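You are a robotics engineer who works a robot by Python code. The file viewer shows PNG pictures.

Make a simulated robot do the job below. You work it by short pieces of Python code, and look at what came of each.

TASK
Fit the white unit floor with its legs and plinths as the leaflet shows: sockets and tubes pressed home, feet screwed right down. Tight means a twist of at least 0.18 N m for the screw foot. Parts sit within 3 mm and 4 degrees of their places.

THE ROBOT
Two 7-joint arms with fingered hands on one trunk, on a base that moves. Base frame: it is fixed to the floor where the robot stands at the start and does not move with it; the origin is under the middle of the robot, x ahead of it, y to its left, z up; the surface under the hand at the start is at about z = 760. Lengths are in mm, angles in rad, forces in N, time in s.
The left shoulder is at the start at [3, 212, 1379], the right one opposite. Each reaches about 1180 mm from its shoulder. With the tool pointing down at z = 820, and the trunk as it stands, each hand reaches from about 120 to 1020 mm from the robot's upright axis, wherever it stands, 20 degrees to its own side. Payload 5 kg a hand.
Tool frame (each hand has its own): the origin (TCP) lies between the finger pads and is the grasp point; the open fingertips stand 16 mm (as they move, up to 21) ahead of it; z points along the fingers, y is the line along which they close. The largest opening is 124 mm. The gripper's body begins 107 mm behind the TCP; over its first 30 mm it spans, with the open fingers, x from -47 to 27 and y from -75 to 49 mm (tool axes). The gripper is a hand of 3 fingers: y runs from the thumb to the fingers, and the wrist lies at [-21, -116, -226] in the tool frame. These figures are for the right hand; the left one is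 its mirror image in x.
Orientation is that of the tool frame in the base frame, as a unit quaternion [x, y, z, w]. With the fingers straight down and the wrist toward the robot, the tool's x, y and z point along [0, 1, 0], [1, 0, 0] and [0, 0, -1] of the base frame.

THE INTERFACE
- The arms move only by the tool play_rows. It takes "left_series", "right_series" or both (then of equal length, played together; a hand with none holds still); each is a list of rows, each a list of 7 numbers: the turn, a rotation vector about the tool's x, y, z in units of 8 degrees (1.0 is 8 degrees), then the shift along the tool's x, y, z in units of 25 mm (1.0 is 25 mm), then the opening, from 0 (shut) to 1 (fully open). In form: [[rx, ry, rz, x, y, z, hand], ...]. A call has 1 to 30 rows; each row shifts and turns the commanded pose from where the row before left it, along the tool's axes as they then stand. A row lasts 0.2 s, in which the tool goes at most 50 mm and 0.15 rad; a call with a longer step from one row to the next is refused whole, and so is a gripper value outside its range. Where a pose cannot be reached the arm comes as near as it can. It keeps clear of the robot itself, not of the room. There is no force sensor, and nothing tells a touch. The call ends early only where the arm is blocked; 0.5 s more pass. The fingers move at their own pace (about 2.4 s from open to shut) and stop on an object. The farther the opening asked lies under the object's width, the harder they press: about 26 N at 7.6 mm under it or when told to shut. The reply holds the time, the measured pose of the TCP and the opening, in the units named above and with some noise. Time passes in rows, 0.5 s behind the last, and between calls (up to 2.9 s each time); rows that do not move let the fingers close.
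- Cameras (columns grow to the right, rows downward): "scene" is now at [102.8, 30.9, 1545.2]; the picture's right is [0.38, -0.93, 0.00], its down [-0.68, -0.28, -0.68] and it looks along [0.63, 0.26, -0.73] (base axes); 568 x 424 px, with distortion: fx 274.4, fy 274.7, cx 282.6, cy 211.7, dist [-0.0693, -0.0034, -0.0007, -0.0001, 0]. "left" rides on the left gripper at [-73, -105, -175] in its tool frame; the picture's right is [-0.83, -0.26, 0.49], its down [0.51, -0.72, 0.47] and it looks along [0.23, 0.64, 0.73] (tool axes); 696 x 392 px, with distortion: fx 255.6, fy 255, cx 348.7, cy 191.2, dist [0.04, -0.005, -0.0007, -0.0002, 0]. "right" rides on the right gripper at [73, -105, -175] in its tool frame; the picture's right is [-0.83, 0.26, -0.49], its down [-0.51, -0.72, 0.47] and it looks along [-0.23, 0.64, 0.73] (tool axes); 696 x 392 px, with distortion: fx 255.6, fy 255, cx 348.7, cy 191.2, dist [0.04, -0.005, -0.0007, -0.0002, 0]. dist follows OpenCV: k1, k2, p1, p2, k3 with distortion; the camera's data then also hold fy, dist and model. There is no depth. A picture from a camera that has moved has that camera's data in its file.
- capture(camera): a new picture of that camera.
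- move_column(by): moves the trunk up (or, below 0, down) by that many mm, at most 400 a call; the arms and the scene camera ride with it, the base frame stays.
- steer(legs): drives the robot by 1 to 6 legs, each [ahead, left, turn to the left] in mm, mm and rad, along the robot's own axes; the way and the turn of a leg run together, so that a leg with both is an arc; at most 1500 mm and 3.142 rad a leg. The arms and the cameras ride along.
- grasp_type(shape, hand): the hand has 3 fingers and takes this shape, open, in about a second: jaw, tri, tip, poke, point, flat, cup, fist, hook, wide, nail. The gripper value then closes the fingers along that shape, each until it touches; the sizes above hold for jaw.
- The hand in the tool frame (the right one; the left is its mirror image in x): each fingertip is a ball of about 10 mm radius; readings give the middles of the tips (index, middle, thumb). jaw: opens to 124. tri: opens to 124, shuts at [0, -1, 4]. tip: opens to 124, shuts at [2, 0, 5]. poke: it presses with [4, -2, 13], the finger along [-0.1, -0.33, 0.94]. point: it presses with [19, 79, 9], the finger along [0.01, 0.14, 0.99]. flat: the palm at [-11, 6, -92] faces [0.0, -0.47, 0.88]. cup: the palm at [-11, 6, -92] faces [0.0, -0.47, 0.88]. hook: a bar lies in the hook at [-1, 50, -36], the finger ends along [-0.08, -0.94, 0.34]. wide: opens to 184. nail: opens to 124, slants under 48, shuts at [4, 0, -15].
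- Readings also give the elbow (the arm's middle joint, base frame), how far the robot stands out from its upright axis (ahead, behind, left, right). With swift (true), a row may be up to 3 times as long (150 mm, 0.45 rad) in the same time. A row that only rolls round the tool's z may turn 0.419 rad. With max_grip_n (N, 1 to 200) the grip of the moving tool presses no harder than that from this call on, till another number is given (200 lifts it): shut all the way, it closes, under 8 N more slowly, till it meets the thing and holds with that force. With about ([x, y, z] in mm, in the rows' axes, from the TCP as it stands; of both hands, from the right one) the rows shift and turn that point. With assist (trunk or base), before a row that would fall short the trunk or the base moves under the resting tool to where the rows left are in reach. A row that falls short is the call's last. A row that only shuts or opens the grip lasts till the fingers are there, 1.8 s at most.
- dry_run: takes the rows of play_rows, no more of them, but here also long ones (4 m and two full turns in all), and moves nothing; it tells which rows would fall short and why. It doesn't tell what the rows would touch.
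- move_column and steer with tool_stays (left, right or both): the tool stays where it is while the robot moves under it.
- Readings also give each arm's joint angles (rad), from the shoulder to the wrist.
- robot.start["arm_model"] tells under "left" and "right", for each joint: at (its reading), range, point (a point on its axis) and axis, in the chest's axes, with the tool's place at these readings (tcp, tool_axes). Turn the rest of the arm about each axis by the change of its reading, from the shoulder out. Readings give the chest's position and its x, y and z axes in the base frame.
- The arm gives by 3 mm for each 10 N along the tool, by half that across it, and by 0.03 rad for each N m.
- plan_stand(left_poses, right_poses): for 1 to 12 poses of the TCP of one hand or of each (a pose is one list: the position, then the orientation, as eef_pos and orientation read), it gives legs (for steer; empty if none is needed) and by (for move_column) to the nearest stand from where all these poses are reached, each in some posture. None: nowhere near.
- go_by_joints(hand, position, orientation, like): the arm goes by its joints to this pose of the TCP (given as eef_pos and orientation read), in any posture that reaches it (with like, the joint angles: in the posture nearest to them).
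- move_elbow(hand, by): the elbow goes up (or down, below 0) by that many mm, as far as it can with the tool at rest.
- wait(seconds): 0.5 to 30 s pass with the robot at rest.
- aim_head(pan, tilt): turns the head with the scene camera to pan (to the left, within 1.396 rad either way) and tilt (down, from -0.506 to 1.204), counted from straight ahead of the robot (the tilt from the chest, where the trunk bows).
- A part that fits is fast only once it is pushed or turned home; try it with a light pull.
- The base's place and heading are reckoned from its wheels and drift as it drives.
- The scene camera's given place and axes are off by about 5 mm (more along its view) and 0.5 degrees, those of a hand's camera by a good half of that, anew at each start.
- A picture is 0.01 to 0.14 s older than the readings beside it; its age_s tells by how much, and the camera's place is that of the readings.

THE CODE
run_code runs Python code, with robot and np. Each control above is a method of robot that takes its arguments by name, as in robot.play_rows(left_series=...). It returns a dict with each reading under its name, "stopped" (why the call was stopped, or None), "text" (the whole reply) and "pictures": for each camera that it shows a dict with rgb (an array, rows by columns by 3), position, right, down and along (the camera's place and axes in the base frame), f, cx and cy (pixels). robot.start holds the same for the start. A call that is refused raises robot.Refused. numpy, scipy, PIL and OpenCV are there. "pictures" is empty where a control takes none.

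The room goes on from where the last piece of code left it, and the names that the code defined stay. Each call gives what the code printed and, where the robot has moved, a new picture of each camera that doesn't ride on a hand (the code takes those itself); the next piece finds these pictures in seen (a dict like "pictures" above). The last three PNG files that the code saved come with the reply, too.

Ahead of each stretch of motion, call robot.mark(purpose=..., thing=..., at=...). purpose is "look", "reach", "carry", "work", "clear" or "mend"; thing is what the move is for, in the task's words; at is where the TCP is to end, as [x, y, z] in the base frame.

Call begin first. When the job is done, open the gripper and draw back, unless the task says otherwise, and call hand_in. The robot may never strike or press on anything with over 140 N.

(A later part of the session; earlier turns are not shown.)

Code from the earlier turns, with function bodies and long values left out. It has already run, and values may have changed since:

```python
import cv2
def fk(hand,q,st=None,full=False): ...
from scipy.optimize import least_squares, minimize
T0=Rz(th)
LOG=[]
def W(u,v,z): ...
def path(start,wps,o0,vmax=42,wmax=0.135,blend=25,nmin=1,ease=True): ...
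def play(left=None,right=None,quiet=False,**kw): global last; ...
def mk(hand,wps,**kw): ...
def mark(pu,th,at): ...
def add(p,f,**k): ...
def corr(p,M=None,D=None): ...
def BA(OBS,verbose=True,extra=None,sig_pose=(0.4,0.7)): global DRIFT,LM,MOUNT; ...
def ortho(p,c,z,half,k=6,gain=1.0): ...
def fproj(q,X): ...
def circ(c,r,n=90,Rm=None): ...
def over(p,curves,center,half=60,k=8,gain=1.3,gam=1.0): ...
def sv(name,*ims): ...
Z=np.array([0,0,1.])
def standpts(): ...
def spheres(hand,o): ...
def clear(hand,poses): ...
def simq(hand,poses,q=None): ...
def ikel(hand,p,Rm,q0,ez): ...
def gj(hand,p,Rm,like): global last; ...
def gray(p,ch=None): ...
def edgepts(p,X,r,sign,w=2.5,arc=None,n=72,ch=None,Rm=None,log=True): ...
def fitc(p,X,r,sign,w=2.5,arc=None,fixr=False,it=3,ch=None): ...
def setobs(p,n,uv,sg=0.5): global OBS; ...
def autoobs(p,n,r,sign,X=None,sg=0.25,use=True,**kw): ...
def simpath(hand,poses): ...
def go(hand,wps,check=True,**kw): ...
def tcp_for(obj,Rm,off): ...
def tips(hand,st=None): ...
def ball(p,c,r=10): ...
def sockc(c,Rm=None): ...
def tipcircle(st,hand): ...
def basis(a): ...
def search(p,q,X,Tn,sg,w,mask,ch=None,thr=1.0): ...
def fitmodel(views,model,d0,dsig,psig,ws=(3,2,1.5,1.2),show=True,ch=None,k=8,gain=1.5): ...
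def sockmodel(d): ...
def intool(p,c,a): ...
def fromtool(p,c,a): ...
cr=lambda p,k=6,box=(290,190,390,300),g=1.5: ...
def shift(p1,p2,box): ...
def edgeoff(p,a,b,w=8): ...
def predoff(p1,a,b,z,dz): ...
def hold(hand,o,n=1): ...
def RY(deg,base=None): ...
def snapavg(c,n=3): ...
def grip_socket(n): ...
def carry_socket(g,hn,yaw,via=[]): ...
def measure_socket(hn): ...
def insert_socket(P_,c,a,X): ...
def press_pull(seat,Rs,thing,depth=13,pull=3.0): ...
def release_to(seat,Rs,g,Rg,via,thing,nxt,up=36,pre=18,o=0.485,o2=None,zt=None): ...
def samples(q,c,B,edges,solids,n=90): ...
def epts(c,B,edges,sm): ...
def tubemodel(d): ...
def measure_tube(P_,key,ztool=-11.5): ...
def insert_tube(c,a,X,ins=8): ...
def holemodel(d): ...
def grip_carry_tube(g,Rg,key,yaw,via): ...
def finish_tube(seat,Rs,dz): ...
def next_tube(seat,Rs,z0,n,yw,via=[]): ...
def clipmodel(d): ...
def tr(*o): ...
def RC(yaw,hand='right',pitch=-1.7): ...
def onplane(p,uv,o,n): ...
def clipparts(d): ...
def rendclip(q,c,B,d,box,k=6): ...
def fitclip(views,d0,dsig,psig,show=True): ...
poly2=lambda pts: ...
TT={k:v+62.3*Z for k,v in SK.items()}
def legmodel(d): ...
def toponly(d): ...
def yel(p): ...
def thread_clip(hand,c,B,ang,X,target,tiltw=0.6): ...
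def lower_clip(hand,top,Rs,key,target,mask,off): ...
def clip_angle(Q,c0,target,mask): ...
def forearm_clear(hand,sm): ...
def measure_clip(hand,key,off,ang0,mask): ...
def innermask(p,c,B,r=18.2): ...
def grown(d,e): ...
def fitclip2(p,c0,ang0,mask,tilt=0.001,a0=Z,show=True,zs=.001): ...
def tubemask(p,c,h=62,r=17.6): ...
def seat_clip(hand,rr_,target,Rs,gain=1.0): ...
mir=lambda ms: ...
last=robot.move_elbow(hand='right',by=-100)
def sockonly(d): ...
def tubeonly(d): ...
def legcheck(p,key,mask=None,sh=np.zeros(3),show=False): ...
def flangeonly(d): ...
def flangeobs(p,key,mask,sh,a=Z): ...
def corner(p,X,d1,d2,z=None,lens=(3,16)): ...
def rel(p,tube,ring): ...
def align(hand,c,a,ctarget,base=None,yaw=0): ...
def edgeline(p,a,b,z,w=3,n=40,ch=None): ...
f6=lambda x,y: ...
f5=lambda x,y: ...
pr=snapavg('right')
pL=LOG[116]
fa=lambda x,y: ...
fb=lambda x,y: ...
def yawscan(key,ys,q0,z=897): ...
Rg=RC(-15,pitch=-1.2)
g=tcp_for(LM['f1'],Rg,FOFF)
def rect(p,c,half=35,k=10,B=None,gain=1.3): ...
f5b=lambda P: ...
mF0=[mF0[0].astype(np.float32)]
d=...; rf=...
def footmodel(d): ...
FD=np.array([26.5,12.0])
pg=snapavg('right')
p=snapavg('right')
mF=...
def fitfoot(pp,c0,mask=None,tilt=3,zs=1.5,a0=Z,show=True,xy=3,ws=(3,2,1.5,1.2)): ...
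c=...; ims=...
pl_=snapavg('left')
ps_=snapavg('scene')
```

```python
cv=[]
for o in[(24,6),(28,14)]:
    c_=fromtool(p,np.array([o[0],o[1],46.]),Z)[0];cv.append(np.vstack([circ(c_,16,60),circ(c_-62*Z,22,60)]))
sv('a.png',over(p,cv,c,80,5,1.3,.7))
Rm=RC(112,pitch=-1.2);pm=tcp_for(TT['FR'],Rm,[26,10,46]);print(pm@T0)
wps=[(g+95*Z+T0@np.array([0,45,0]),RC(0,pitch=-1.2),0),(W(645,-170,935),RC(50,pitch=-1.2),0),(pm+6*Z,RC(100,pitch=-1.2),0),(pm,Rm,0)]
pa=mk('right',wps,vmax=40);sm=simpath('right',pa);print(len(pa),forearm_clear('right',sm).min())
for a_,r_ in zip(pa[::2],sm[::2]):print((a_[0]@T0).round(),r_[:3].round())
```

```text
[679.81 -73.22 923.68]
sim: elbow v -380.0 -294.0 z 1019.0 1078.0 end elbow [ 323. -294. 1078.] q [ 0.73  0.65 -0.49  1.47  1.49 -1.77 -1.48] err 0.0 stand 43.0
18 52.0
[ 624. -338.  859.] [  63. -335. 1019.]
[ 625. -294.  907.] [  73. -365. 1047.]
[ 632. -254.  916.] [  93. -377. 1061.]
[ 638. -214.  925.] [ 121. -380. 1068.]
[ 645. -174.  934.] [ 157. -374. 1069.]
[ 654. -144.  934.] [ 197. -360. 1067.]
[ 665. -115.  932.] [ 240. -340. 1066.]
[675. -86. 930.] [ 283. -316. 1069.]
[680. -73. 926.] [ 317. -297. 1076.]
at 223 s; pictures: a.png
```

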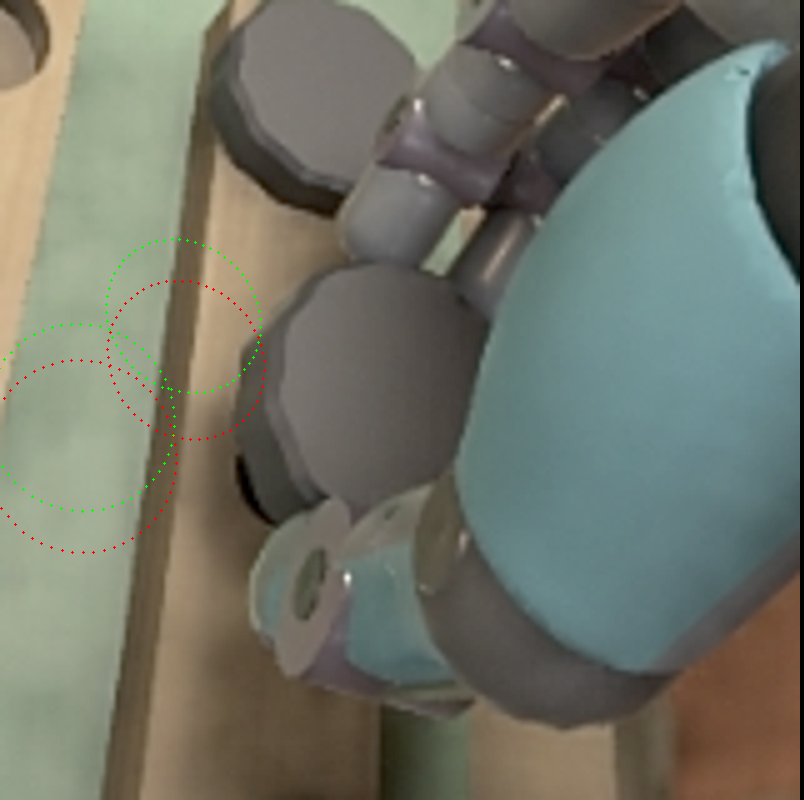

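```python
pm=tcp_for(TT['FR'],Rm,[31,16,46]);print(pm@T0)
wps=[(g+85*Z+T0@np.array([3,70,0]),RC(-8,pitch=-1.2),0),(W(660,-125,935),RC(25,pitch=-1.2),0),(pm+5*Z,RC(85,pitch=-1.2),0),(pm,Rm,0)]
pa=mk('right',wps,vmax=40);sm=simpath('right',pa);print(len(pa),forearm_clear('right',sm).min())
if sm[:,1].min()>-365:
    play(right=pa)
    p=snapavg('right');print(last['right_fingertips'])
    pl_=snapavg('left')
    sv('a.png',cr(p,5,(220,180,400,330),1.3),over(pl_,[TT['FR'][None]],TT['FR']+15*Z,30,11,1.6,.7))
```

```text
[686.7  -76.91 923.55]
sim: elbow v -339.0 -291.0 z 1012.0 1079.0 end elbow [ 328. -291. 1079.] q [ 0.74  0.64 -0.49  1.45  1.48 -1.78 -1.49] err 0.0 stand 38.0
19 49.0
right t 227.3 tcp [686.06 -78.31 922.8 ] err [-0.64 -1.39 -0.75] rot [0.06 0.29 0.05] w 42.2 
   elbow [ 329.32 -293.11 1084.8 ] q [0.763, 0.66, -0.524, 1.438, 1.513, -1.761, -1.497] chest [30.0, 197.4, 1381.7]  
[[9.5, 27.0, 5.1], [-14.5, 27.4, 4.9], [-0.4, -37.7, 3.6]]
at 227 s; pictures: scene, a.png
```

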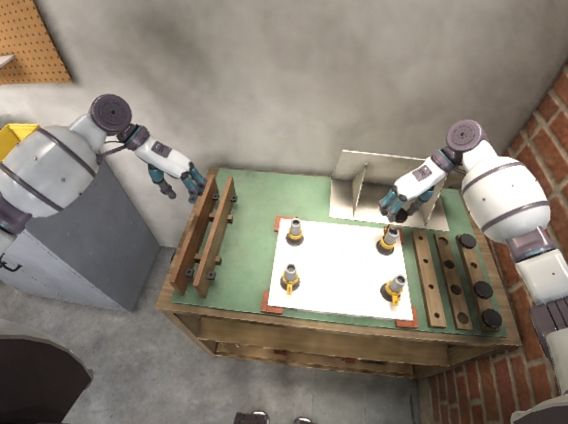

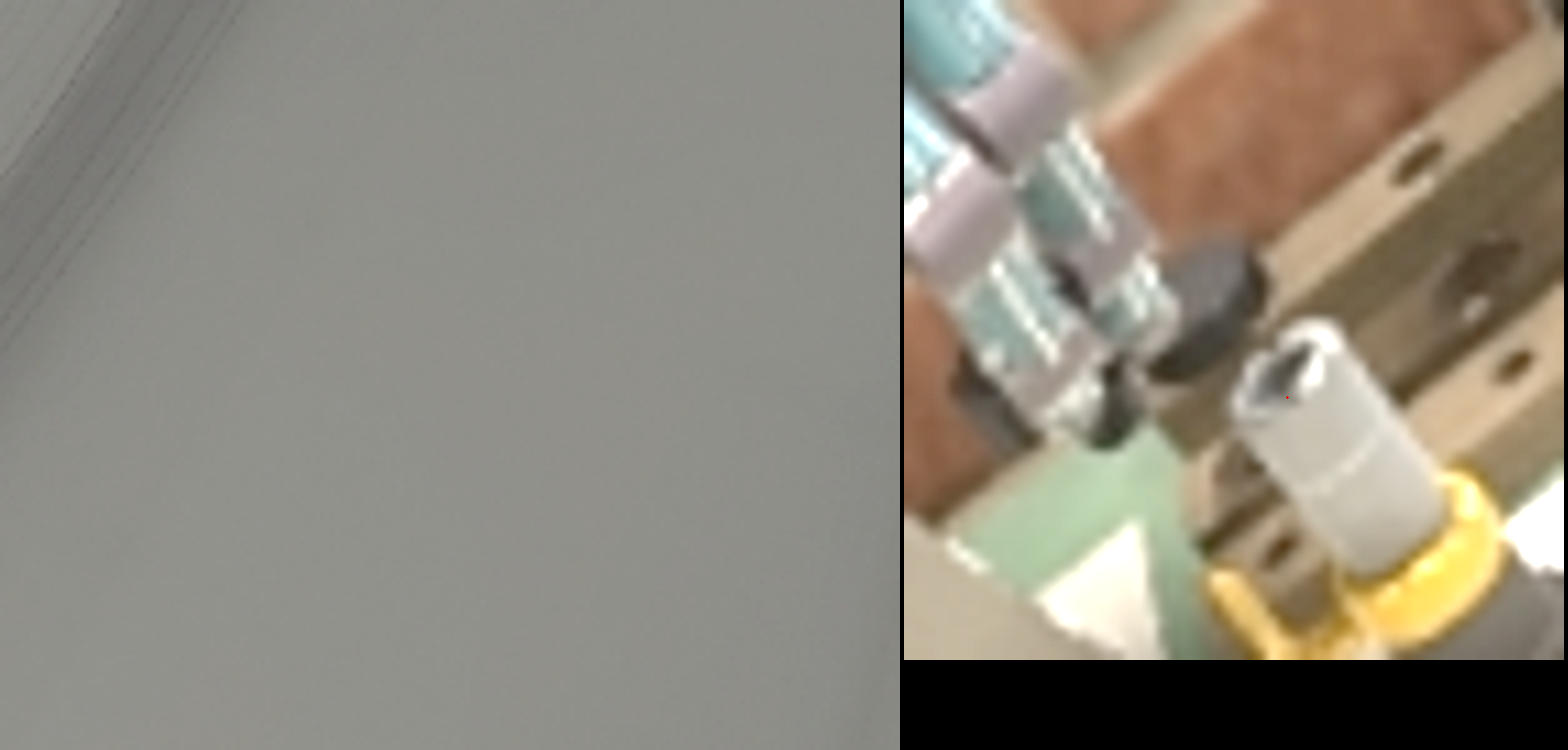

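```python
sv('a.png',cr(p,2,(0,0,696,392),1.3))
for L in LOG:
    if L['cam']=='right':
        q=L['st'].get('right_joint angles'); 
        if q and q[6]<-.3: print(L['id'],q[4:],L['rgb'][200:300,280:380].std().round())
ps_=snapavg('scene');sv('b.png',cr(ps_,5,(350,100,568,290),1.0))
```

```text
88 [0.904, -0.874, -0.49] 34.0
90 [1.007, -0.827, -0.452] 34.0
92 [1.126, -1.115, -0.386] 49.0
93 [1.1, -1.075, -0.398] 44.0
94 [1.066, -1.005, -0.461] 51.0
96 [1.089, -1.007, -0.499] 47.0
126 [1.513, -1.761, -1.497] 3.0
at 227 s; pictures: a.png, b.png
```

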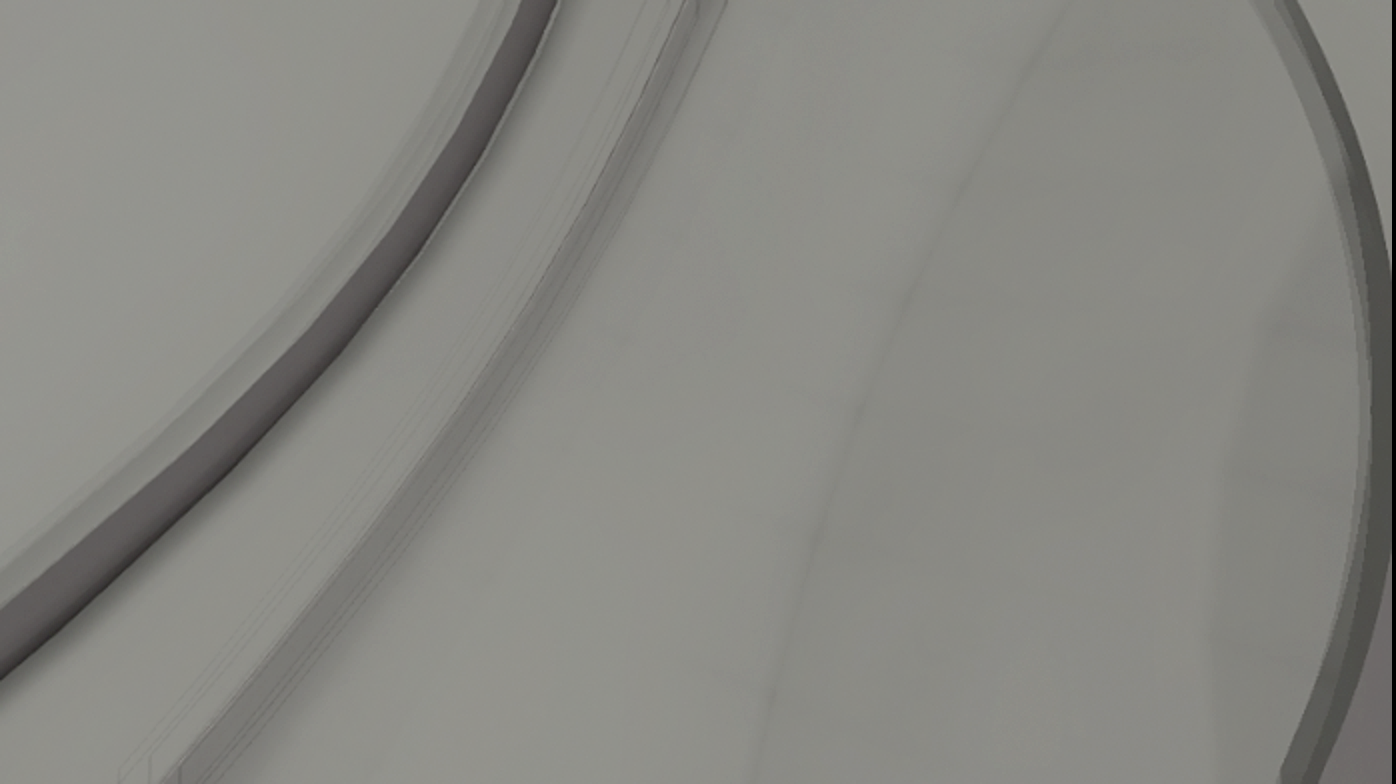

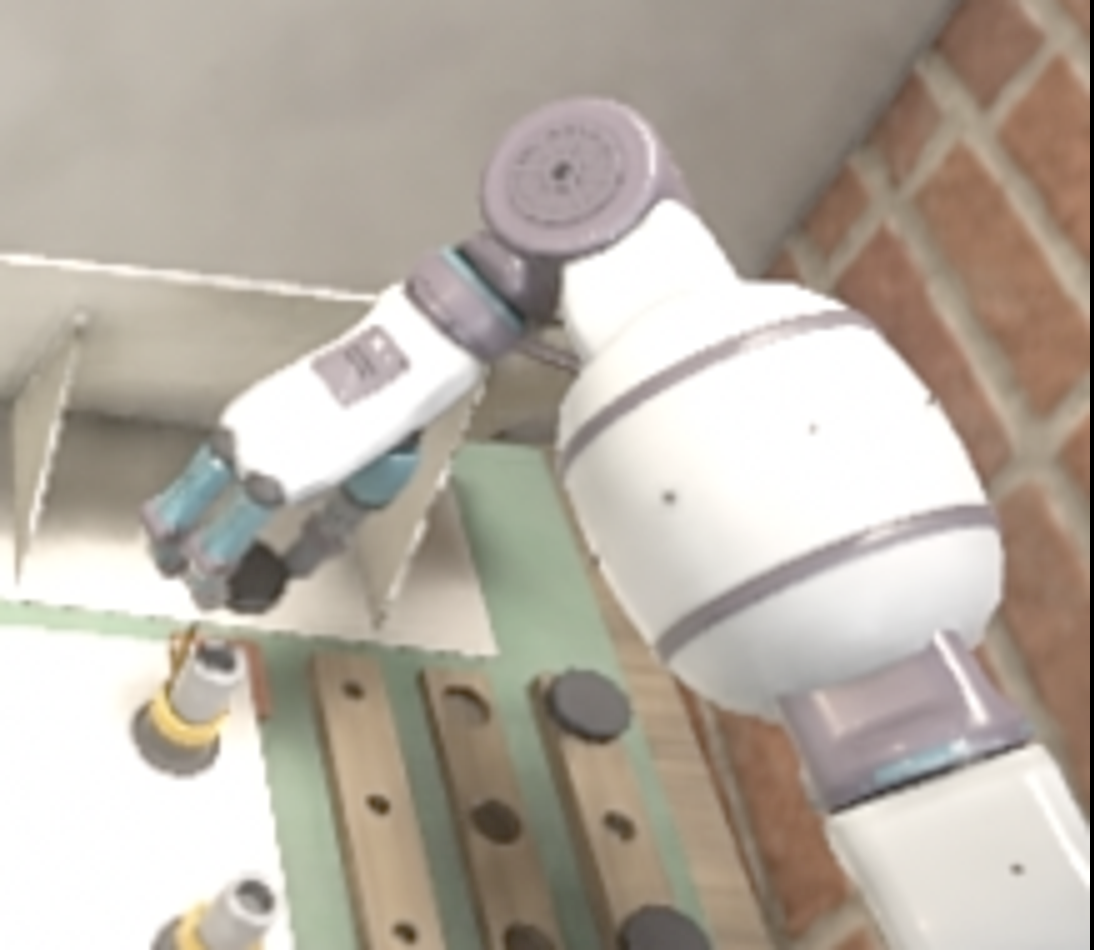

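```python
def camfore(hand,q):
    a,b,pts,_=fk(hand,q,full=True);cm=a+b@np.array([73 if hand=='right' else -73,-105,-175.]);e,w=pts[3],pts[5];d=(e-w)/np.linalg.norm(e-w)
    t=(cm-w)@d;return round(t),round(np.linalg.norm(cm-w-d*t))
qn=np.array(last['right_joint angles']);print(camfore('right',qn))
for i in(88,90,92,94,112,113): 
    L=LOG[i];print(i,L['cam'],camfore(L['cam'],np.array(L['st'][L['cam']+'_joint angles'])))
ys=np.arange(110,-61,-10)
poses=[(tcp_for(TT['FR'],RC(y,pitch=-1.2),[-5,-3,20]),RC(y,pitch=-1.2),0) for y in ys];sm=simq('right',poses)
for y,r in zip(ys,sm):print(y,r[:3].round(),r[3:10],camfore('right',r[3:10]))
# forearm radius from the scene picture
pts=fk('right',qn,full=True)[2];e,w=pts[3],pts[5];d=(e-w)/np.linalg.norm(e-w);n1=np.cross(d,w-ps_['position']);n1/=np.linalg.norm(n1)
cv=[np.array([w+d*t+n1*r*s_ for t in np.arange(0,330,10) for s_ in(1,-1)]) for r in(40,60,80)]+[np.array([w+d*t for t in np.arange(0,330,50)]),p['position'][None]]
sv('a.png',over(ps_,cv,w+d*100,80,6,1,1))
```

```text
(101, 37)
88 right (19, 106)
90 right (15, 107)
92 right (33, 102)
94 right (29, 104)
112 left (-91, 57)
113 left (-95, 50)
110 [ 289. -314. 1070.] [ 0.65  0.7  -0.5   1.56  1.51 -1.69 -1.44] (100, 40)
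100 [ 270. -321. 1064.] [ 0.59  0.72 -0.45  1.61  1.48 -1.6  -1.3 ] (98, 45)
90 [ 251. -326. 1057.] [ 0.54  0.73 -0.4   1.67  1.44 -1.51 -1.15] (92, 55)
80 [ 232. -330. 1051.] [ 0.48  0.73 -0.36  1.72  1.38 -1.42 -1.  ] (84, 67)
70 [ 214. -331. 1044.] [ 0.42  0.74 -0.32  1.78  1.29 -1.34 -0.83] (74, 78)
60 [ 197. -329. 1036.] [ 0.37  0.73 -0.28  1.84  1.19 -1.28 -0.65] (61, 89)
50 [ 182. -323. 1025.] [ 0.33  0.71 -0.25  1.89  1.06 -1.25 -0.47] (47, 97)
40 [ 169. -312. 1012.] [ 0.29  0.68 -0.22  1.94  0.92 -1.24 -0.29] (32, 103)
30 [ 159. -295.  997.] [ 0.25  0.63 -0.19  1.98  0.76 -1.25 -0.11] (18, 106)
20 [ 152. -274.  981.] [ 0.23  0.58 -0.17  2.02  0.6  -1.29  0.05] (4, 107)
10 [ 148. -250.  966.] [ 0.22  0.52 -0.16  2.05  0.44 -1.34  0.21] (-8, 107)
0 [ 147. -224.  952.] [ 0.21  0.46 -0.15  2.07  0.29 -1.41  0.34] (-20, 106)
-10 [ 149. -197.  941.] [ 0.21  0.39 -0.16  2.07  0.14 -1.47  0.47] (-30, 103)
-20 [ 154. -170.  931.] [ 0.22  0.33 -0.16  2.07 -0.01 -1.55  0.59] (-39, 100)
-30 [ 161. -143.  925.] [ 0.24  0.28 -0.17  2.06 -0.14 -1.62  0.7 ] (-47, 97)
-40 [ 171. -118.  921.] [ 0.26  0.22 -0.18  2.04 -0.27 -1.7   0.81] (-53, 94)
-50 [182. -94. 919.] [ 0.28  0.17 -0.18  2.01 -0.38 -1.77  0.92] (-57, 91)
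-60 [195. -71. 919.] [ 0.31  0.12 -0.18  1.97 -0.49 -1.85  1.02] (-60, 89)
at 227 s; pictures: a.png
```

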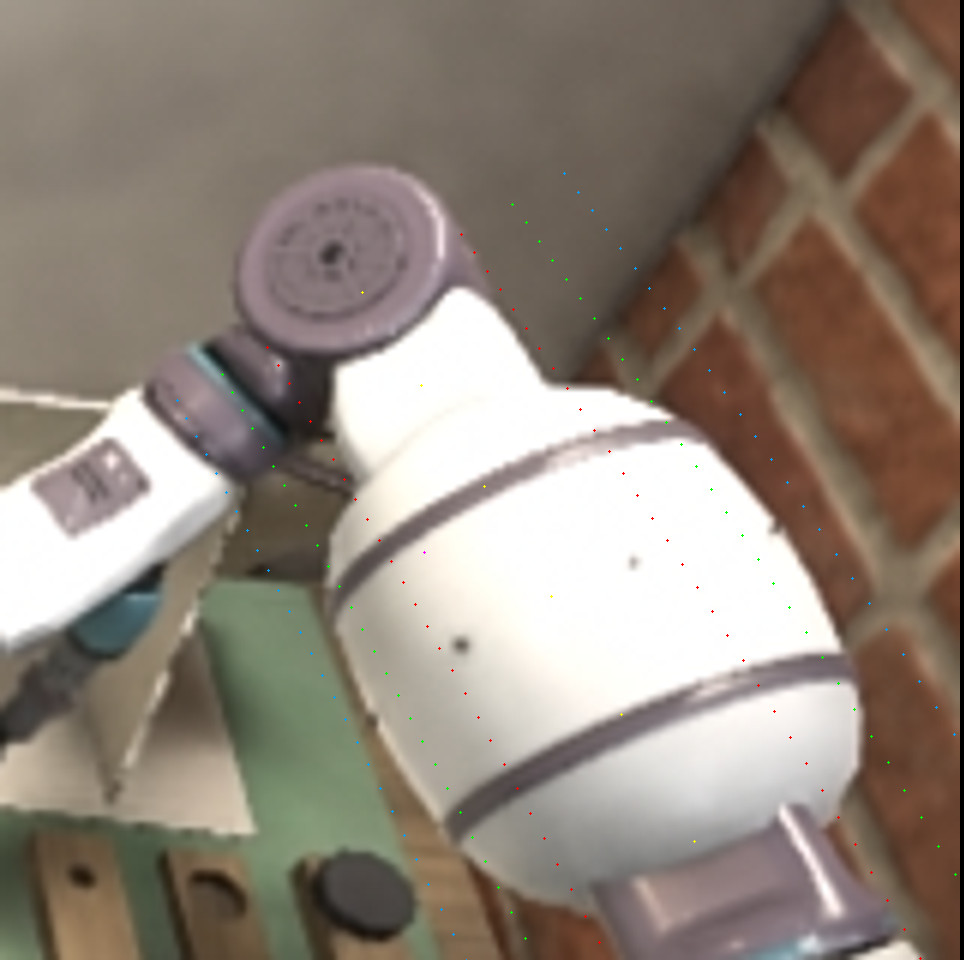

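```python
Rm=RC(68,pitch=-1.2);pm=tcp_for(TT['FR'],Rm,[31,14,46])
go('right',[(pm,Rm,0)])
p=snapavg('right');print(last['right_fingertips'],camfore('right',np.array(last['right_joint angles'])))
pl_=snapavg('left')
sv('a.png',cr(p,5,(220,180,400,330),1.3),over(pl_,[TT['FR'][None]],TT['FR']+15*Z,30,11,1.6,.7))
```

```text
sim: elbow v -338.0 -302.0 z 1060.0 1083.0 end elbow [ 232. -338. 1060.] q [ 0.49  0.76 -0.31  1.72  1.33 -1.37 -0.83] err 0.0 stand 41.0
right t 229.1 tcp [675.97 -98.94 923.  ] err [ 1.24 -0.66 -0.6 ] rot [-0.03  0.06 -0.06] w 42.4 
   elbow [ 232.98 -340.3  1063.9 ] q [0.494, 0.763, -0.319, 1.717, 1.339, -1.358, -0.833] chest [29.7, 197.4, 1381.7]  
[[9.5, 27.0, 5.1], [-16.5, 26.5, 4.4], [0.1, -38.4, 4.3]] (75, 77)
at 229 s; pictures: scene, a.png
```

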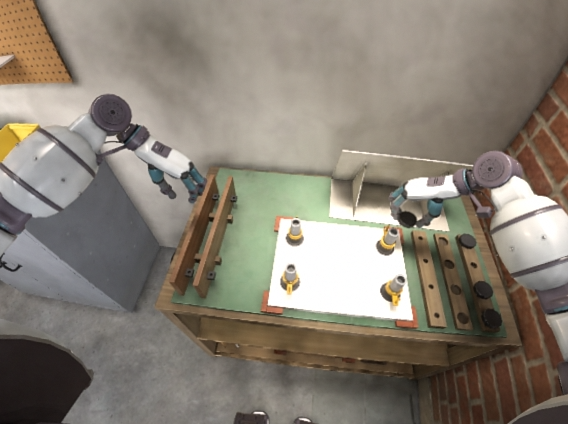

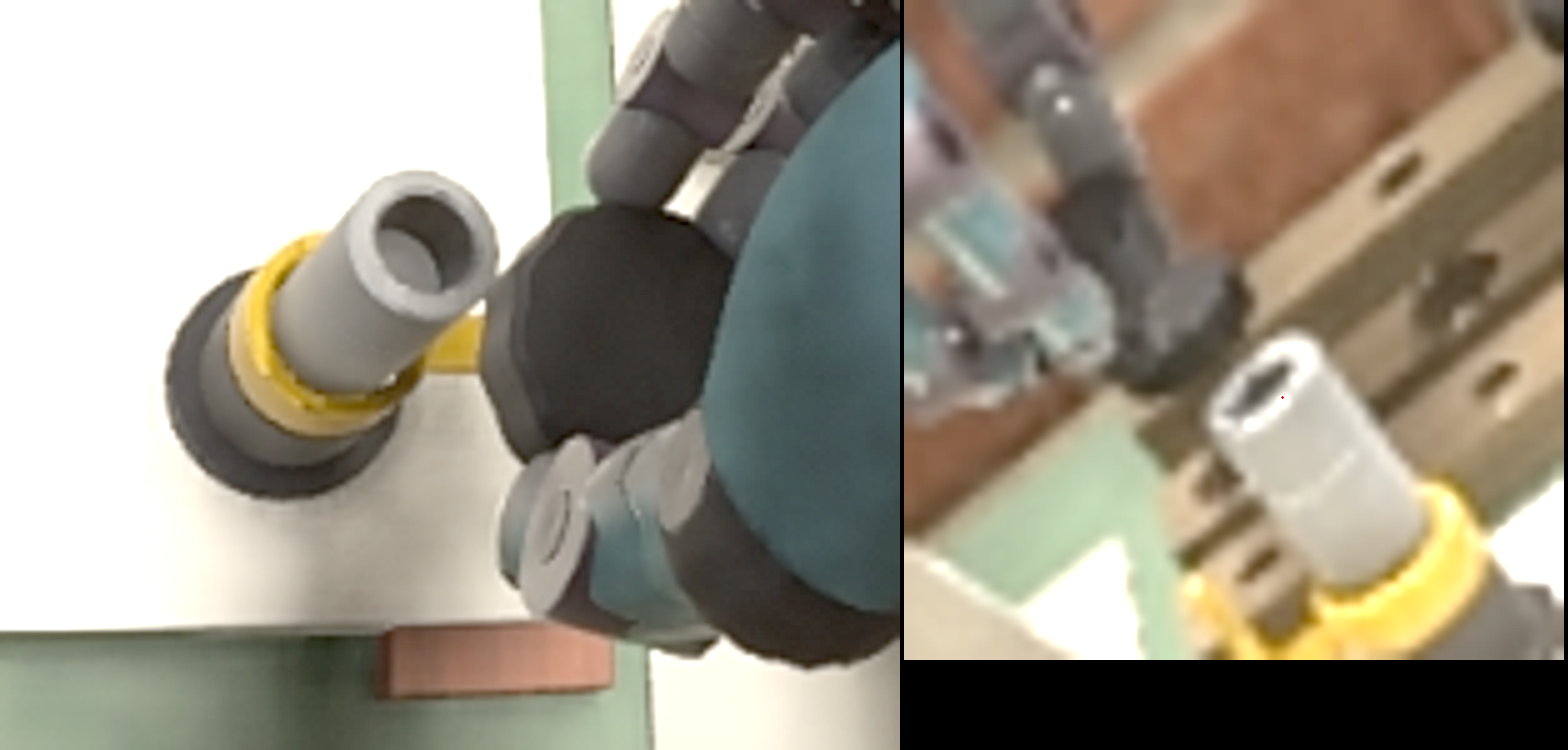

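```python
def legclip(d):
    Ht=d[0]
    return [(10.25,0,'all',0),(15.9,0,'back',0),(15.9,0,'near',0),(15.9,(-2,-Ht+16),'sil',0),(28.7,-Ht-21,'far',0),(28.7,-Ht-26.4,'near',1)],[(15.9,10.25,-18,0,1.2),(15.9,-5,-Ht,-18,1.0),(22.6,-5,-Ht-21,-Ht+12,1.0)]
def footmask(pp,c): return cv2.convexHull(fproj(corr(pp),np.vstack([circ(c+2*Z,28,40),circ(c-12*Z,28,40)])).astype(np.float32))[:,0]
c0=fromtool(p,np.array([-5.4,-3.1,6.2]),Z)[0]
d,rl,iml=fitmodel([(p,TT['FR'],[footmask(p,c0)])],legclip,[62.3],np.array([.001]),np.array([4,4,.01,.3,.3]),k=6,gain=1)
d,rl2,iml2=fitmodel([(p,TT['FR'],[footmask(p,c0)])],legclip,[62.3],np.array([.001]),np.array([4,4,2,1.5,1.5]),k=6,gain=1)
c,a,im=fitfoot(p,c0,mF)
sv('a.png',*iml,*im)
ims=[]
for pp,cc in((LOG[120],LM['f1']),(pr,LM['f0'])):
    im=rect(pp,cc+1.5*Z,gain=2.2,half=31,k=11).mean(2);im=np.clip((im-np.percentile(im,3))*2.0,0,255).astype(np.uint8);ims.append(np.dstack([im]*3))
sv('b.png',*ims)
```

```text
view 129 c [653.18 -70.66 877.9 ] d [ 1.58  2.14 -0.    0.17 -0.01] +- [0.06 0.06 0.01 0.07 0.07] n [46, 29, 27, 48, 14, 43] med 0.1
view 129 c [653.31 -70.51 877.58] d [ 1.71  2.29 -0.32  0.21  0.03] +- [0.18 0.23 0.47 0.09 0.1 ] n [46, 29, 27, 48, 14, 43] med 0.1
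view 129 c [ 678.27 -101.9   918.22] d [-0.18  0.41  0.71 -0.46 -1.35] +- [0.57 0.53 1.29 0.65 1.15] n [8, 24, 26] med 0.24
   in tool [-5.08 -2.77  5.5 ] [ 0.01 -0.04] tilt [-0.46 -1.35]
at 229 s; pictures: a.png, b.png
```

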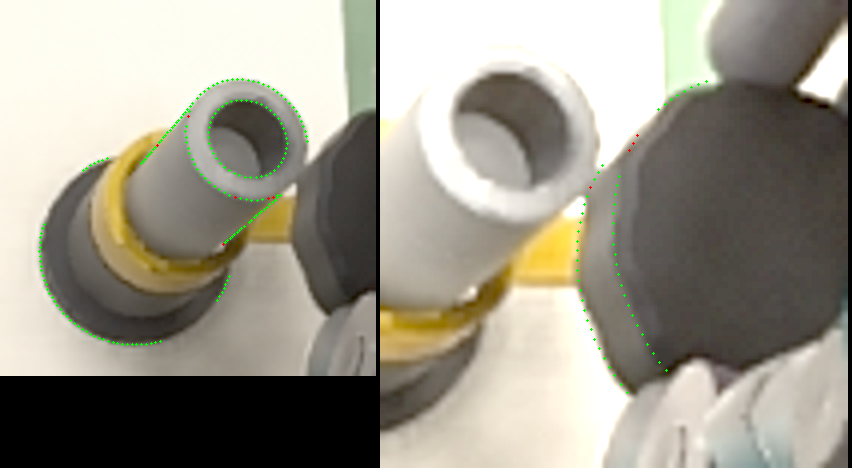

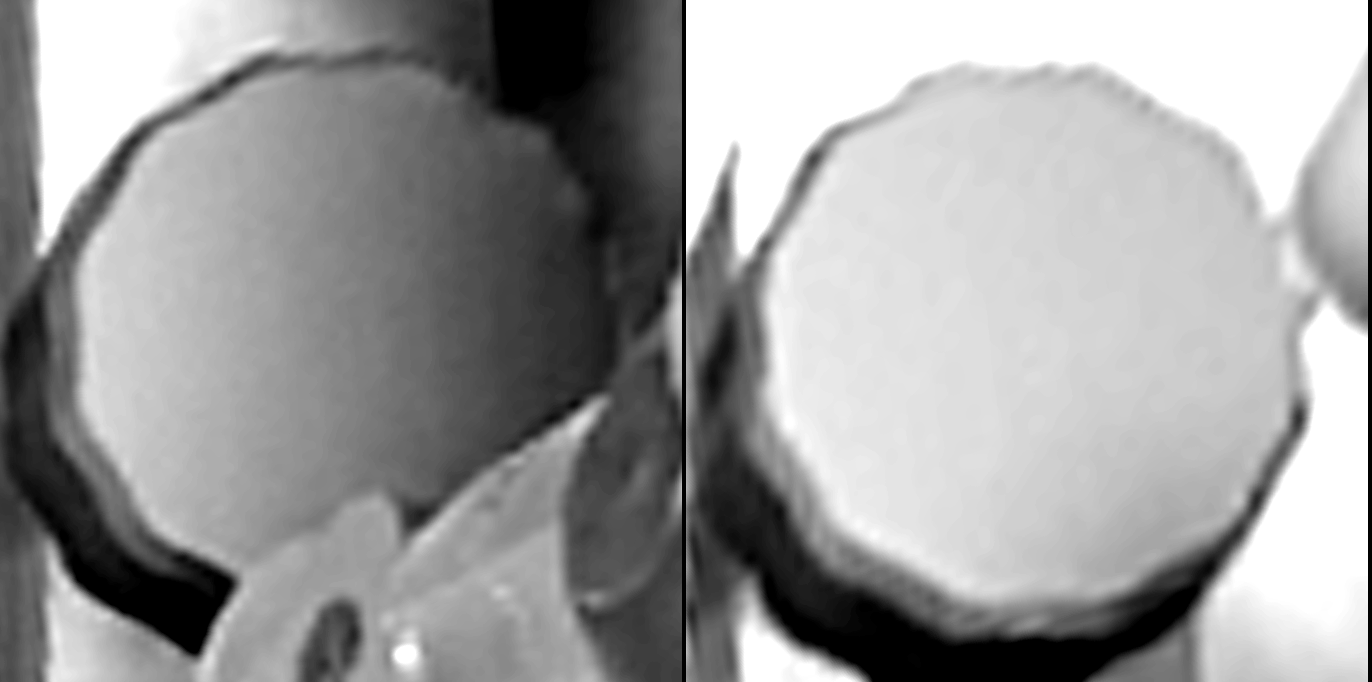

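```python
LB=np.array([26.5,0.45,12.0,1.5,1.5])   # r, lobe amplitude, height, chamfer dr, dz
def lobepts(c,B,phi,d,th,e):
    r=d[0]+d[1]*np.cos(12*(th-phi));dr=-12*d[1]*np.sin(12*(th-phi))
    r=np.where(e==0,r-d[3],r);z=np.where(e==0,d[4],np.where(e==1,0,-d[2]))
    X=np.stack([r*np.cos(th),r*np.sin(th),z],-1);Tn=np.stack([dr*np.cos(th)-r*np.sin(th),dr*np.sin(th)+r*np.cos(th),0*th],-1)
    return c+X@B.T,(Tn/np.linalg.norm(Tn,axis=1)[:,None])@B.T
def fitlobe(p,c0,mask=None,a0=Z,sig=(3,3,1.5,3,3),dsig=None,phi0=None,show=True,pr_=True,gain=2):
    q=corr(p);sig=np.array(sig,float);ds=np.full(5,1e-3) if dsig is None else np.array(dsig,float)
    def ps(x): return c0+T0@x[:3],basis(a0+T0@np.r_[np.radians(x[3:5]),0])
    cam=(q['position']-c0)@basis(a0);a_=np.arctan2(cam[1],cam[0]);lim=np.arccos(min(1,26.5/np.hypot(*cam[:2])))
    th=np.linspace(-np.pi,np.pi,150,endpoint=False);n0=np.abs(th)<lim+.25;n1=np.abs(th)<lim-.2;bk=np.abs(th)>lim+.1
    TH=np.r_[th[n0],th[n1],th[bk],th[n1]]+a_;E=np.r_[np.zeros(n0.sum()),np.ones(n1.sum()+bk.sum()),2*np.ones(n1.sum())]
    best=None
    for ph in([0,10,20] if phi0 is None else [phi0]):
        x=np.r_[np.zeros(5),ph,LB]
        for w in(2.2,1.2,.9):
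            c,B=ps(x);X,Tn=lobepts(c,B,np.radians(x[5]),x[6:],TH,E);m,nn,ok=search(p,q,X,Tn,np.zeros(len(TH)),w,mask,thr=.6)
            if w>2: ok&=E>0
            def f(x,det=False):
                c,B=ps(x);e=((fproj(q,lobepts(c,B,np.radians(x[5]),x[6:],TH[ok],E[ok])[0])-m[ok])*nn[ok]).sum(1)
                if det: return e
                return np.r_[np.sign(e)*np.sqrt(np.log1p((e/.3)**2)),x[:5]/sig,(x[6:]-LB)/ds]
            o=least_squares(f,x);x=o.x
        sc=(np.abs(f(x,True))<.3).sum()
        if best is None or sc>best[0]: best=(sc,x,ok,f(x,True),np.sqrt(np.diag(np.linalg.pinv(o.jac.T@o.jac))))
    sc,x,ok,e,sd=best;c,B=ps(x);a=B[:,2];ct,at=intool(p,c,a);lob=B@np.array([np.cos(np.radians(x[5])),np.sin(np.radians(x[5])),0]);lt=intool(p,c,lob)[1]
    phw=np.degrees(np.arctan2(lob@T0[:,1],lob@T0[:,0]))%30;pht=-np.degrees(np.arctan2(lt[1],lt[0]))%30
    if pr_: print('view',p['id'],'c',c@T0,'tilt',np.degrees(a@T0)[:2],'+-',sd[:5],'n',sc,ok.sum(),'| tool',ct,np.degrees(at[:2]),'phase world %.1f tool %.1f'%(phw,pht),x[6:] if dsig is not None else '')
    im=None
    if show:
        X=lobepts(c,B,np.radians(x[5]),x[6:],TH[ok],E[ok])[0];gd=np.abs(e)<.4
        im=over(p,[X[~gd] if (~gd).any() else X[:1],X[gd]],c-4*Z,int(np.ptp(fproj(q,circ(c,27,20)),axis=0).max()/2+12),7,gain,.55)
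    return dict(c=c,a=a,ct=ct,at=at,phw=phw,pht=pht,im=im,d=x[6:])
ims=[]
for pp,cc,m_ in((LOG[120],LM['f1'],mF0),(pr,LM['f0'],None),(pg,LM['f1']+T0@np.array([-1.5,0,0]),mF)):
    r_=fitlobe(pp,cc,m_,sig=(3,3,.4,.2,.2),dsig=(.5,.3,.7,.5,.5));ims.append(r_['im'])
sv('a.png',*ims)
```

```text
view 120 c [ 621.75 -353.3   804.41] tilt [-0.   -0.02] +- [0.17 0.2  0.4  0.19 0.18] n 150 170 | tool [-5.13 -2.48 39.47] [0.22 1.03] phase world 0.9 tool 16.0 [26.49 -0.42 11.62  1.95  1.99]
view 119 c [ 706.41 -352.56  804.42] tilt [-0.04 -0.17] +- [0.27 0.17 0.4  0.16 0.16] n 231 270 | tool [14.83 83.31 80.63] [0.06 0.12] phase world 15.8 tool 1.0 [26.65  0.46 11.36  1.54  2.92]
view 122 c [ 618.59 -352.62  804.37] tilt [-0.   -0.02] +- [0.2  0.27 0.4  0.19 0.19] n 109 113 | tool [-4.99 -3.88  4.71] [0.24 1.02] phase world 15.0 tool 0.2 [26.27  0.46 11.97  1.75  2.19]
at 229 s; pictures: a.png
```

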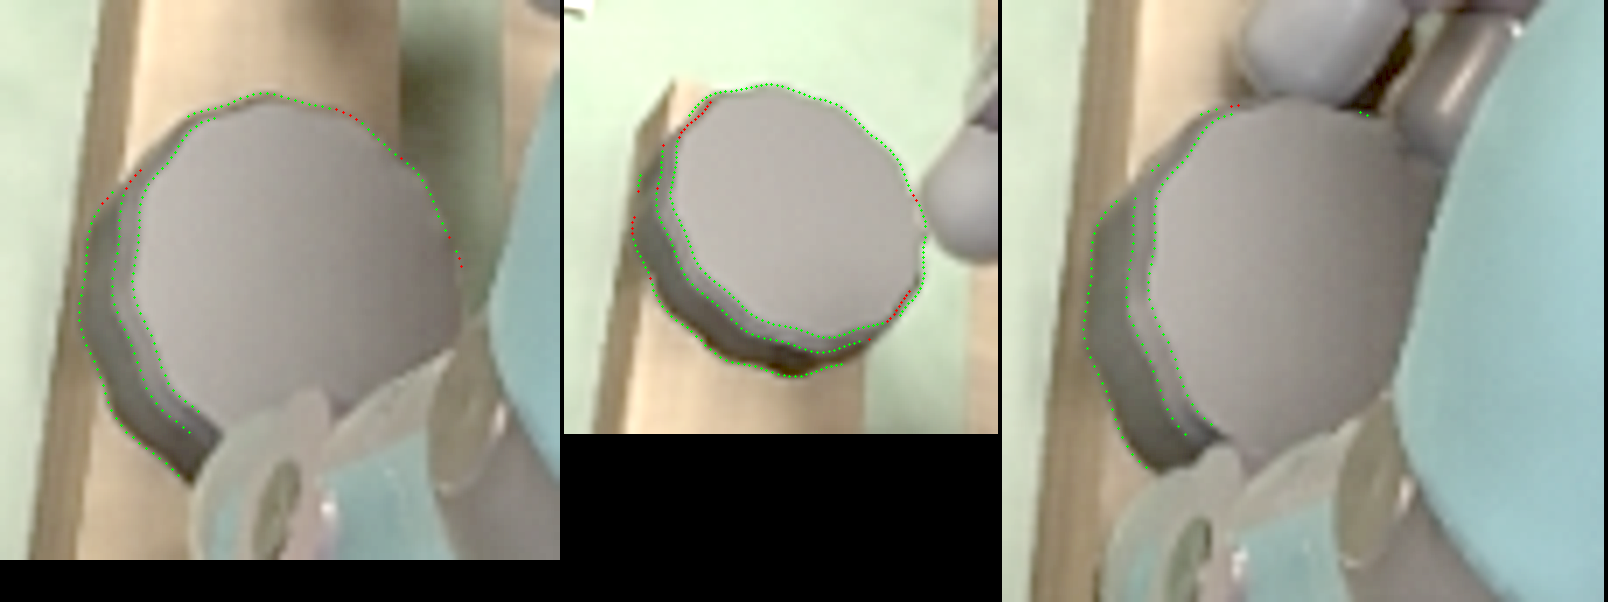

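```python
LB=np.array([26.45,0.45,11.8,1.85,2.1])
ims=[]
for pp in(pg,LOG[123],p):
    r_=fitlobe(pp,fromtool(pp,np.array([-5,-3.3,5.3]),Z)[0],mF,sig=(2,2,1,3,3));ims.append(r_['im'])
sv('a.png',*ims)
```

```text
view 122 c [ 618.81 -352.96  803.77] tilt [ 0.32 -0.33] +- [0.36 0.3  0.76 0.41 0.34] n 110 113 | tool [-5.26 -3.59  5.31] [0.02 1.41] phase world 15.0 tool 0.2 
view 123 c [ 619.44 -354.45  838.07] tilt [ 1.11 -1.51] +- [0.37 0.31 0.79 0.46 0.35] n 107 118 | tool [-4.74 -3.52  4.61] [-0.9   2.54] phase world 14.0 tool 29.1 
view 129 c [ 678.14 -102.06  918.3 ] tilt [-0.15 -0.79] +- [0.34 0.33 0.76 0.34 0.48] n 105 113 | tool [-5.02 -2.96  5.41] [-0.07  0.59] phase world 7.2 tool 29.2
at 229 s; pictures: a.png
```

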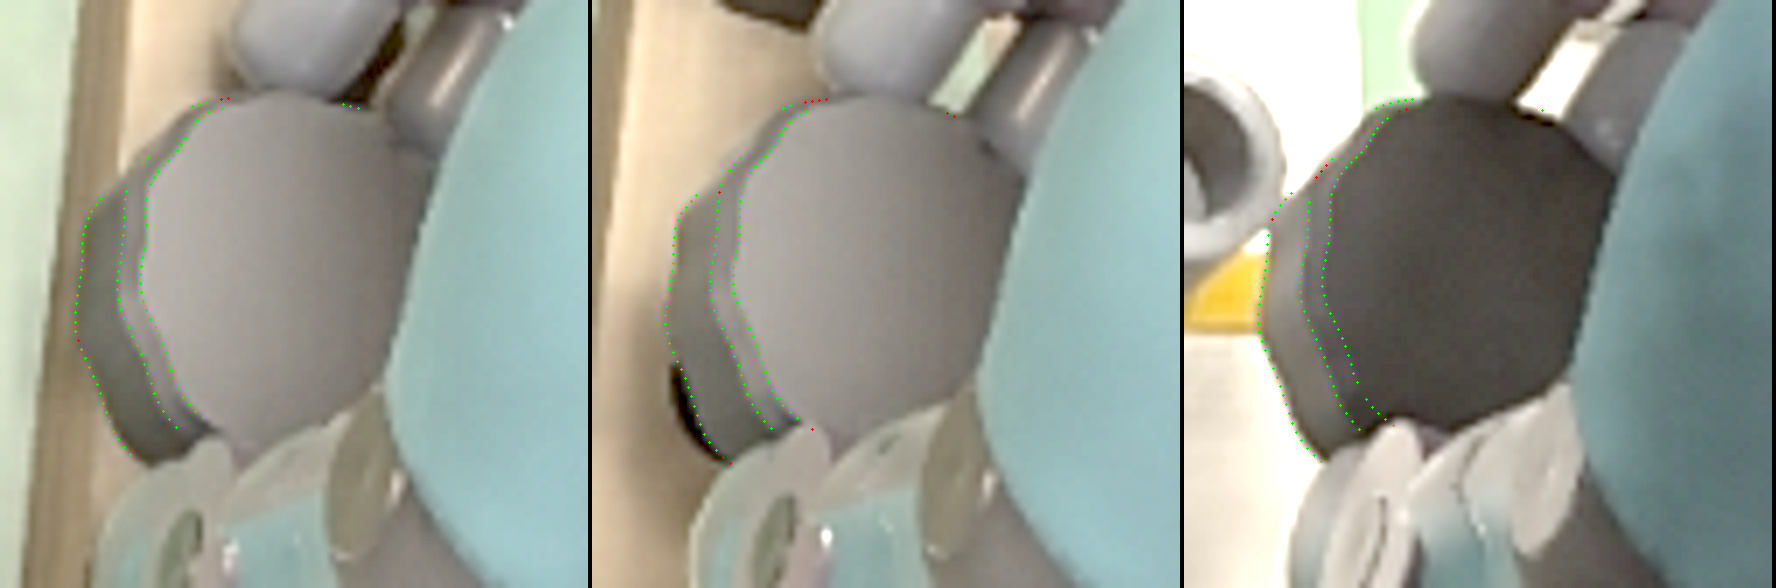

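```python
X=rl[0][0];c=r_['c'];a=Z+(r_['a']-Z)*.6;a/=np.linalg.norm(a)
home,Rs=align('right',c-a*20,a,X+(11.8-20)*Z)      # TCP when the disc meets the tube's top
print(home@T0)
pa=mk('right',[(home+24*Z,Rs,0)],vmax=18);pa+=path(pa[-1][:2],[(home+12*Z,Rs,0)],0,vmax=3,ease=False)
play(right=pa)
p=snapavg('right');print(last['right_fingertips'])
r_=fitlobe(p,fromtool(p,np.array([-5,-3.,5.3]),Z)[0],mF,sig=(2,2,1,3,3))
pl_=snapavg('left')
sv('a.png',cr(p,5,(220,180,400,330),1.3),over(pl_,[TT['FR'][None]],TT['FR']+15*Z,30,11,1.6,.7))
```

```text
[649.79 -66.84 894.97]
right t 231.2 tcp [651.13 -67.38 910.1 ] err [ 1.35 -0.54  3.13] rot [-0.03 -0.03  0.07] w 42.8 
   elbow [ 218.5  -337.42 1052.8 ] q [0.449, 0.756, -0.344, 1.794, 1.286, -1.332, -0.77] chest [28.3, 197.0, 1380.4]  
[[9.5, 26.0, 6.0], [-16.3, 27.3, 4.0], [0.1, -38.4, 4.3]]
view 131 c [653.8  -71.77 905.62] tilt [0.55 0.14] +- [0.32 0.3  0.74 0.31 0.43] n 112 116 | tool [-5.11 -3.09  5.05] [-0.45  0.98] phase world 7.5 tool 29.6
at 231 s; pictures: scene, a.png
```

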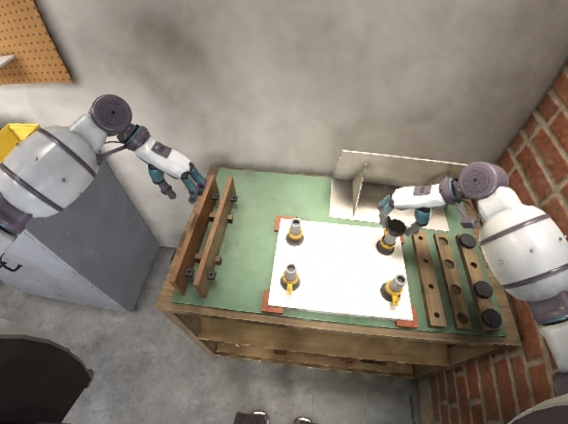

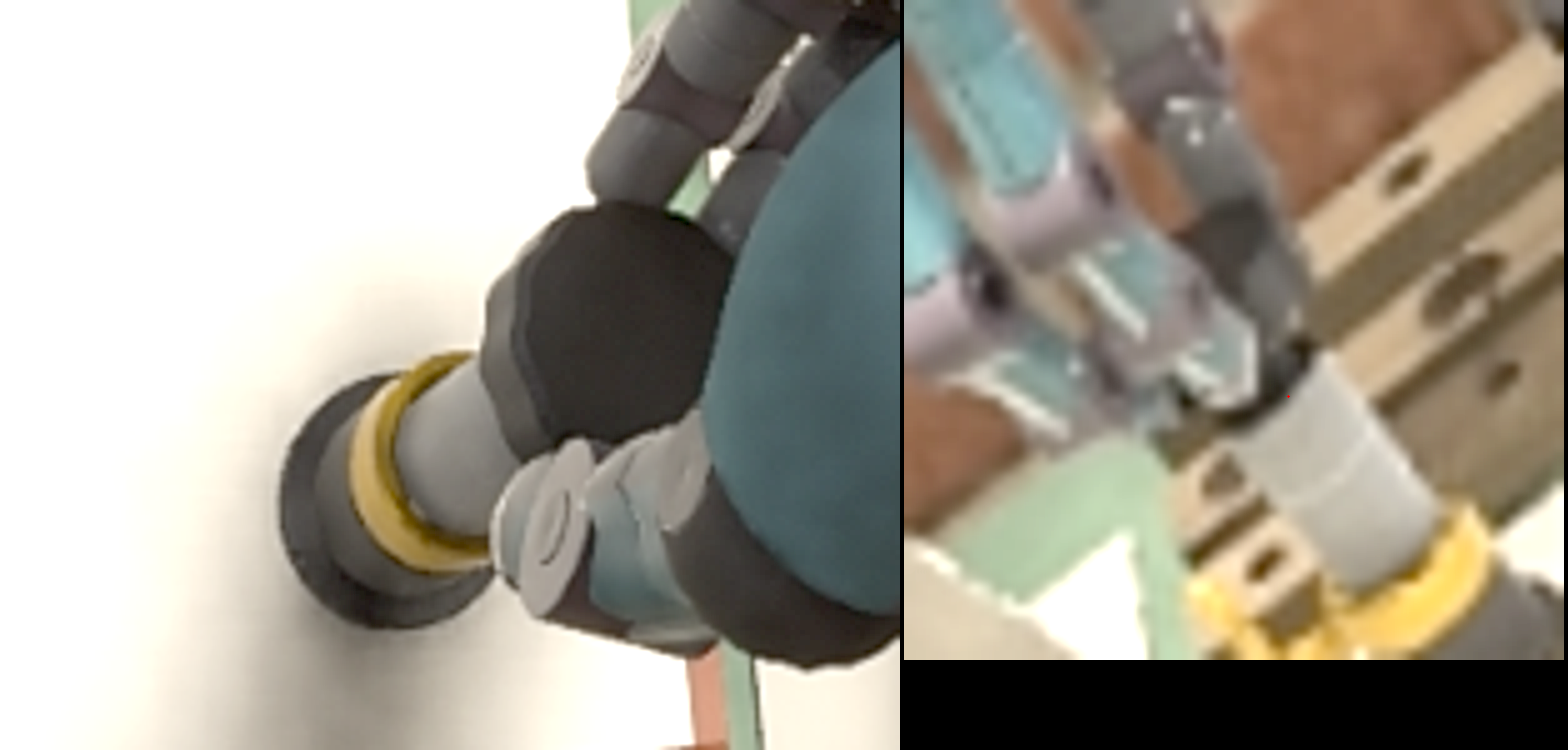

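```python
def legbase(d):
    Ht=d[0]
    return [(15.9,(-20,-Ht+16),'sil',0),(21.9,-Ht-21,'near',0),(28.7,-Ht-21,'far',0),(28.7,-Ht-26.4,'near',1),(22,-Ht,'near',0)],[(15.9,-5,-Ht,0,1.0),(22.6,-5,-Ht-21,-Ht+12,1.0)]
mTh=[mF[0]]
def footrel(p,key,r_,zs=1.5,show=True,a0=Z):
    d,rl,iml=fitmodel([(p,TT[key],[footmask(p,r_['c'])]+mF,a0)],legbase,[62.3],np.array([.001]),np.array([4,4,zs,.1,.1]),k=6,gain=1,show=show)
    top,a=rl[0];dv=r_['c']-top;hgt=dv@a
    print('foot above home %.2f'%(hgt-11.8),'lateral',((dv-a*hgt)@T0)[:2]);return top,iml
top_,iml=footrel(p,'FR',r_);top_,iml2=footrel(p,'FR',r_,zs=.02)
print('prev',rl[0][0]@T0)
d,rl3,iml3=fitmodel([(LOG[129],TT['FR'],None)],legbase,[62.3],np.array([.001]),np.array([4,4,.02,.1,.1]),k=6,gain=1)
sv('a.png',*iml,*iml3)
sv('b.png',over(LOG[125],[TT['FR'][None]],LOG[123]['st']['right_eef_pos'] if 'right_eef_pos' in LOG[123]['st'] else TT['FR'],16,22,1.6,.7))
print(LOG[124]['cam'],LOG[125]['cam'],LOG[123]['st'].keys())
```

```text
view 131 c [652.93 -71.66 878.54] d [1.33 1.14 0.64 0.03 0.1 ] +- [0.33 0.27 1.1  0.09 0.09] n [18, 9, 8, 43, 22] med 0.11
foot above home 15.28 lateral [ 0.86 -0.16]
view 131 c [653.09 -71.53 877.9 ] d [1.49 1.27 0.   0.02 0.1 ] +- [0.14 0.13 0.02 0.09 0.09] n [18, 9, 8, 43, 22] med 0.11
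foot above home 15.92 lateral [ 0.7  -0.29]
prev [653.18 -70.66 877.9 ]
view 129 c [653.18 -70.65 877.9 ] d [ 1.58  2.15  0.    0.09 -0.01] +- [0.12 0.13 0.02 0.09 0.09] n [48, 10, 14, 43, 21] med 0.2
left scene dict_keys(['stopped', 'clock', 'left_eef_pos', 'left_orientation', 'left_width', 'left_shape', 'left_fingertips', 'left_joint angles', 'left_elbow', 'right_eef_pos', 'right_orientation', 'right_width', 'right_shape', 'right_fingertips', 'right_joint angles', 'right_elbow', "right joints allow a turn about the tool's z of", 'trunk travel left (down, up)', 'robot x, y, heading', 'stands out', 'chest position', 'chest axes', 'head pan, tilt'])
at 231 s; pictures: a.png, b.png
```

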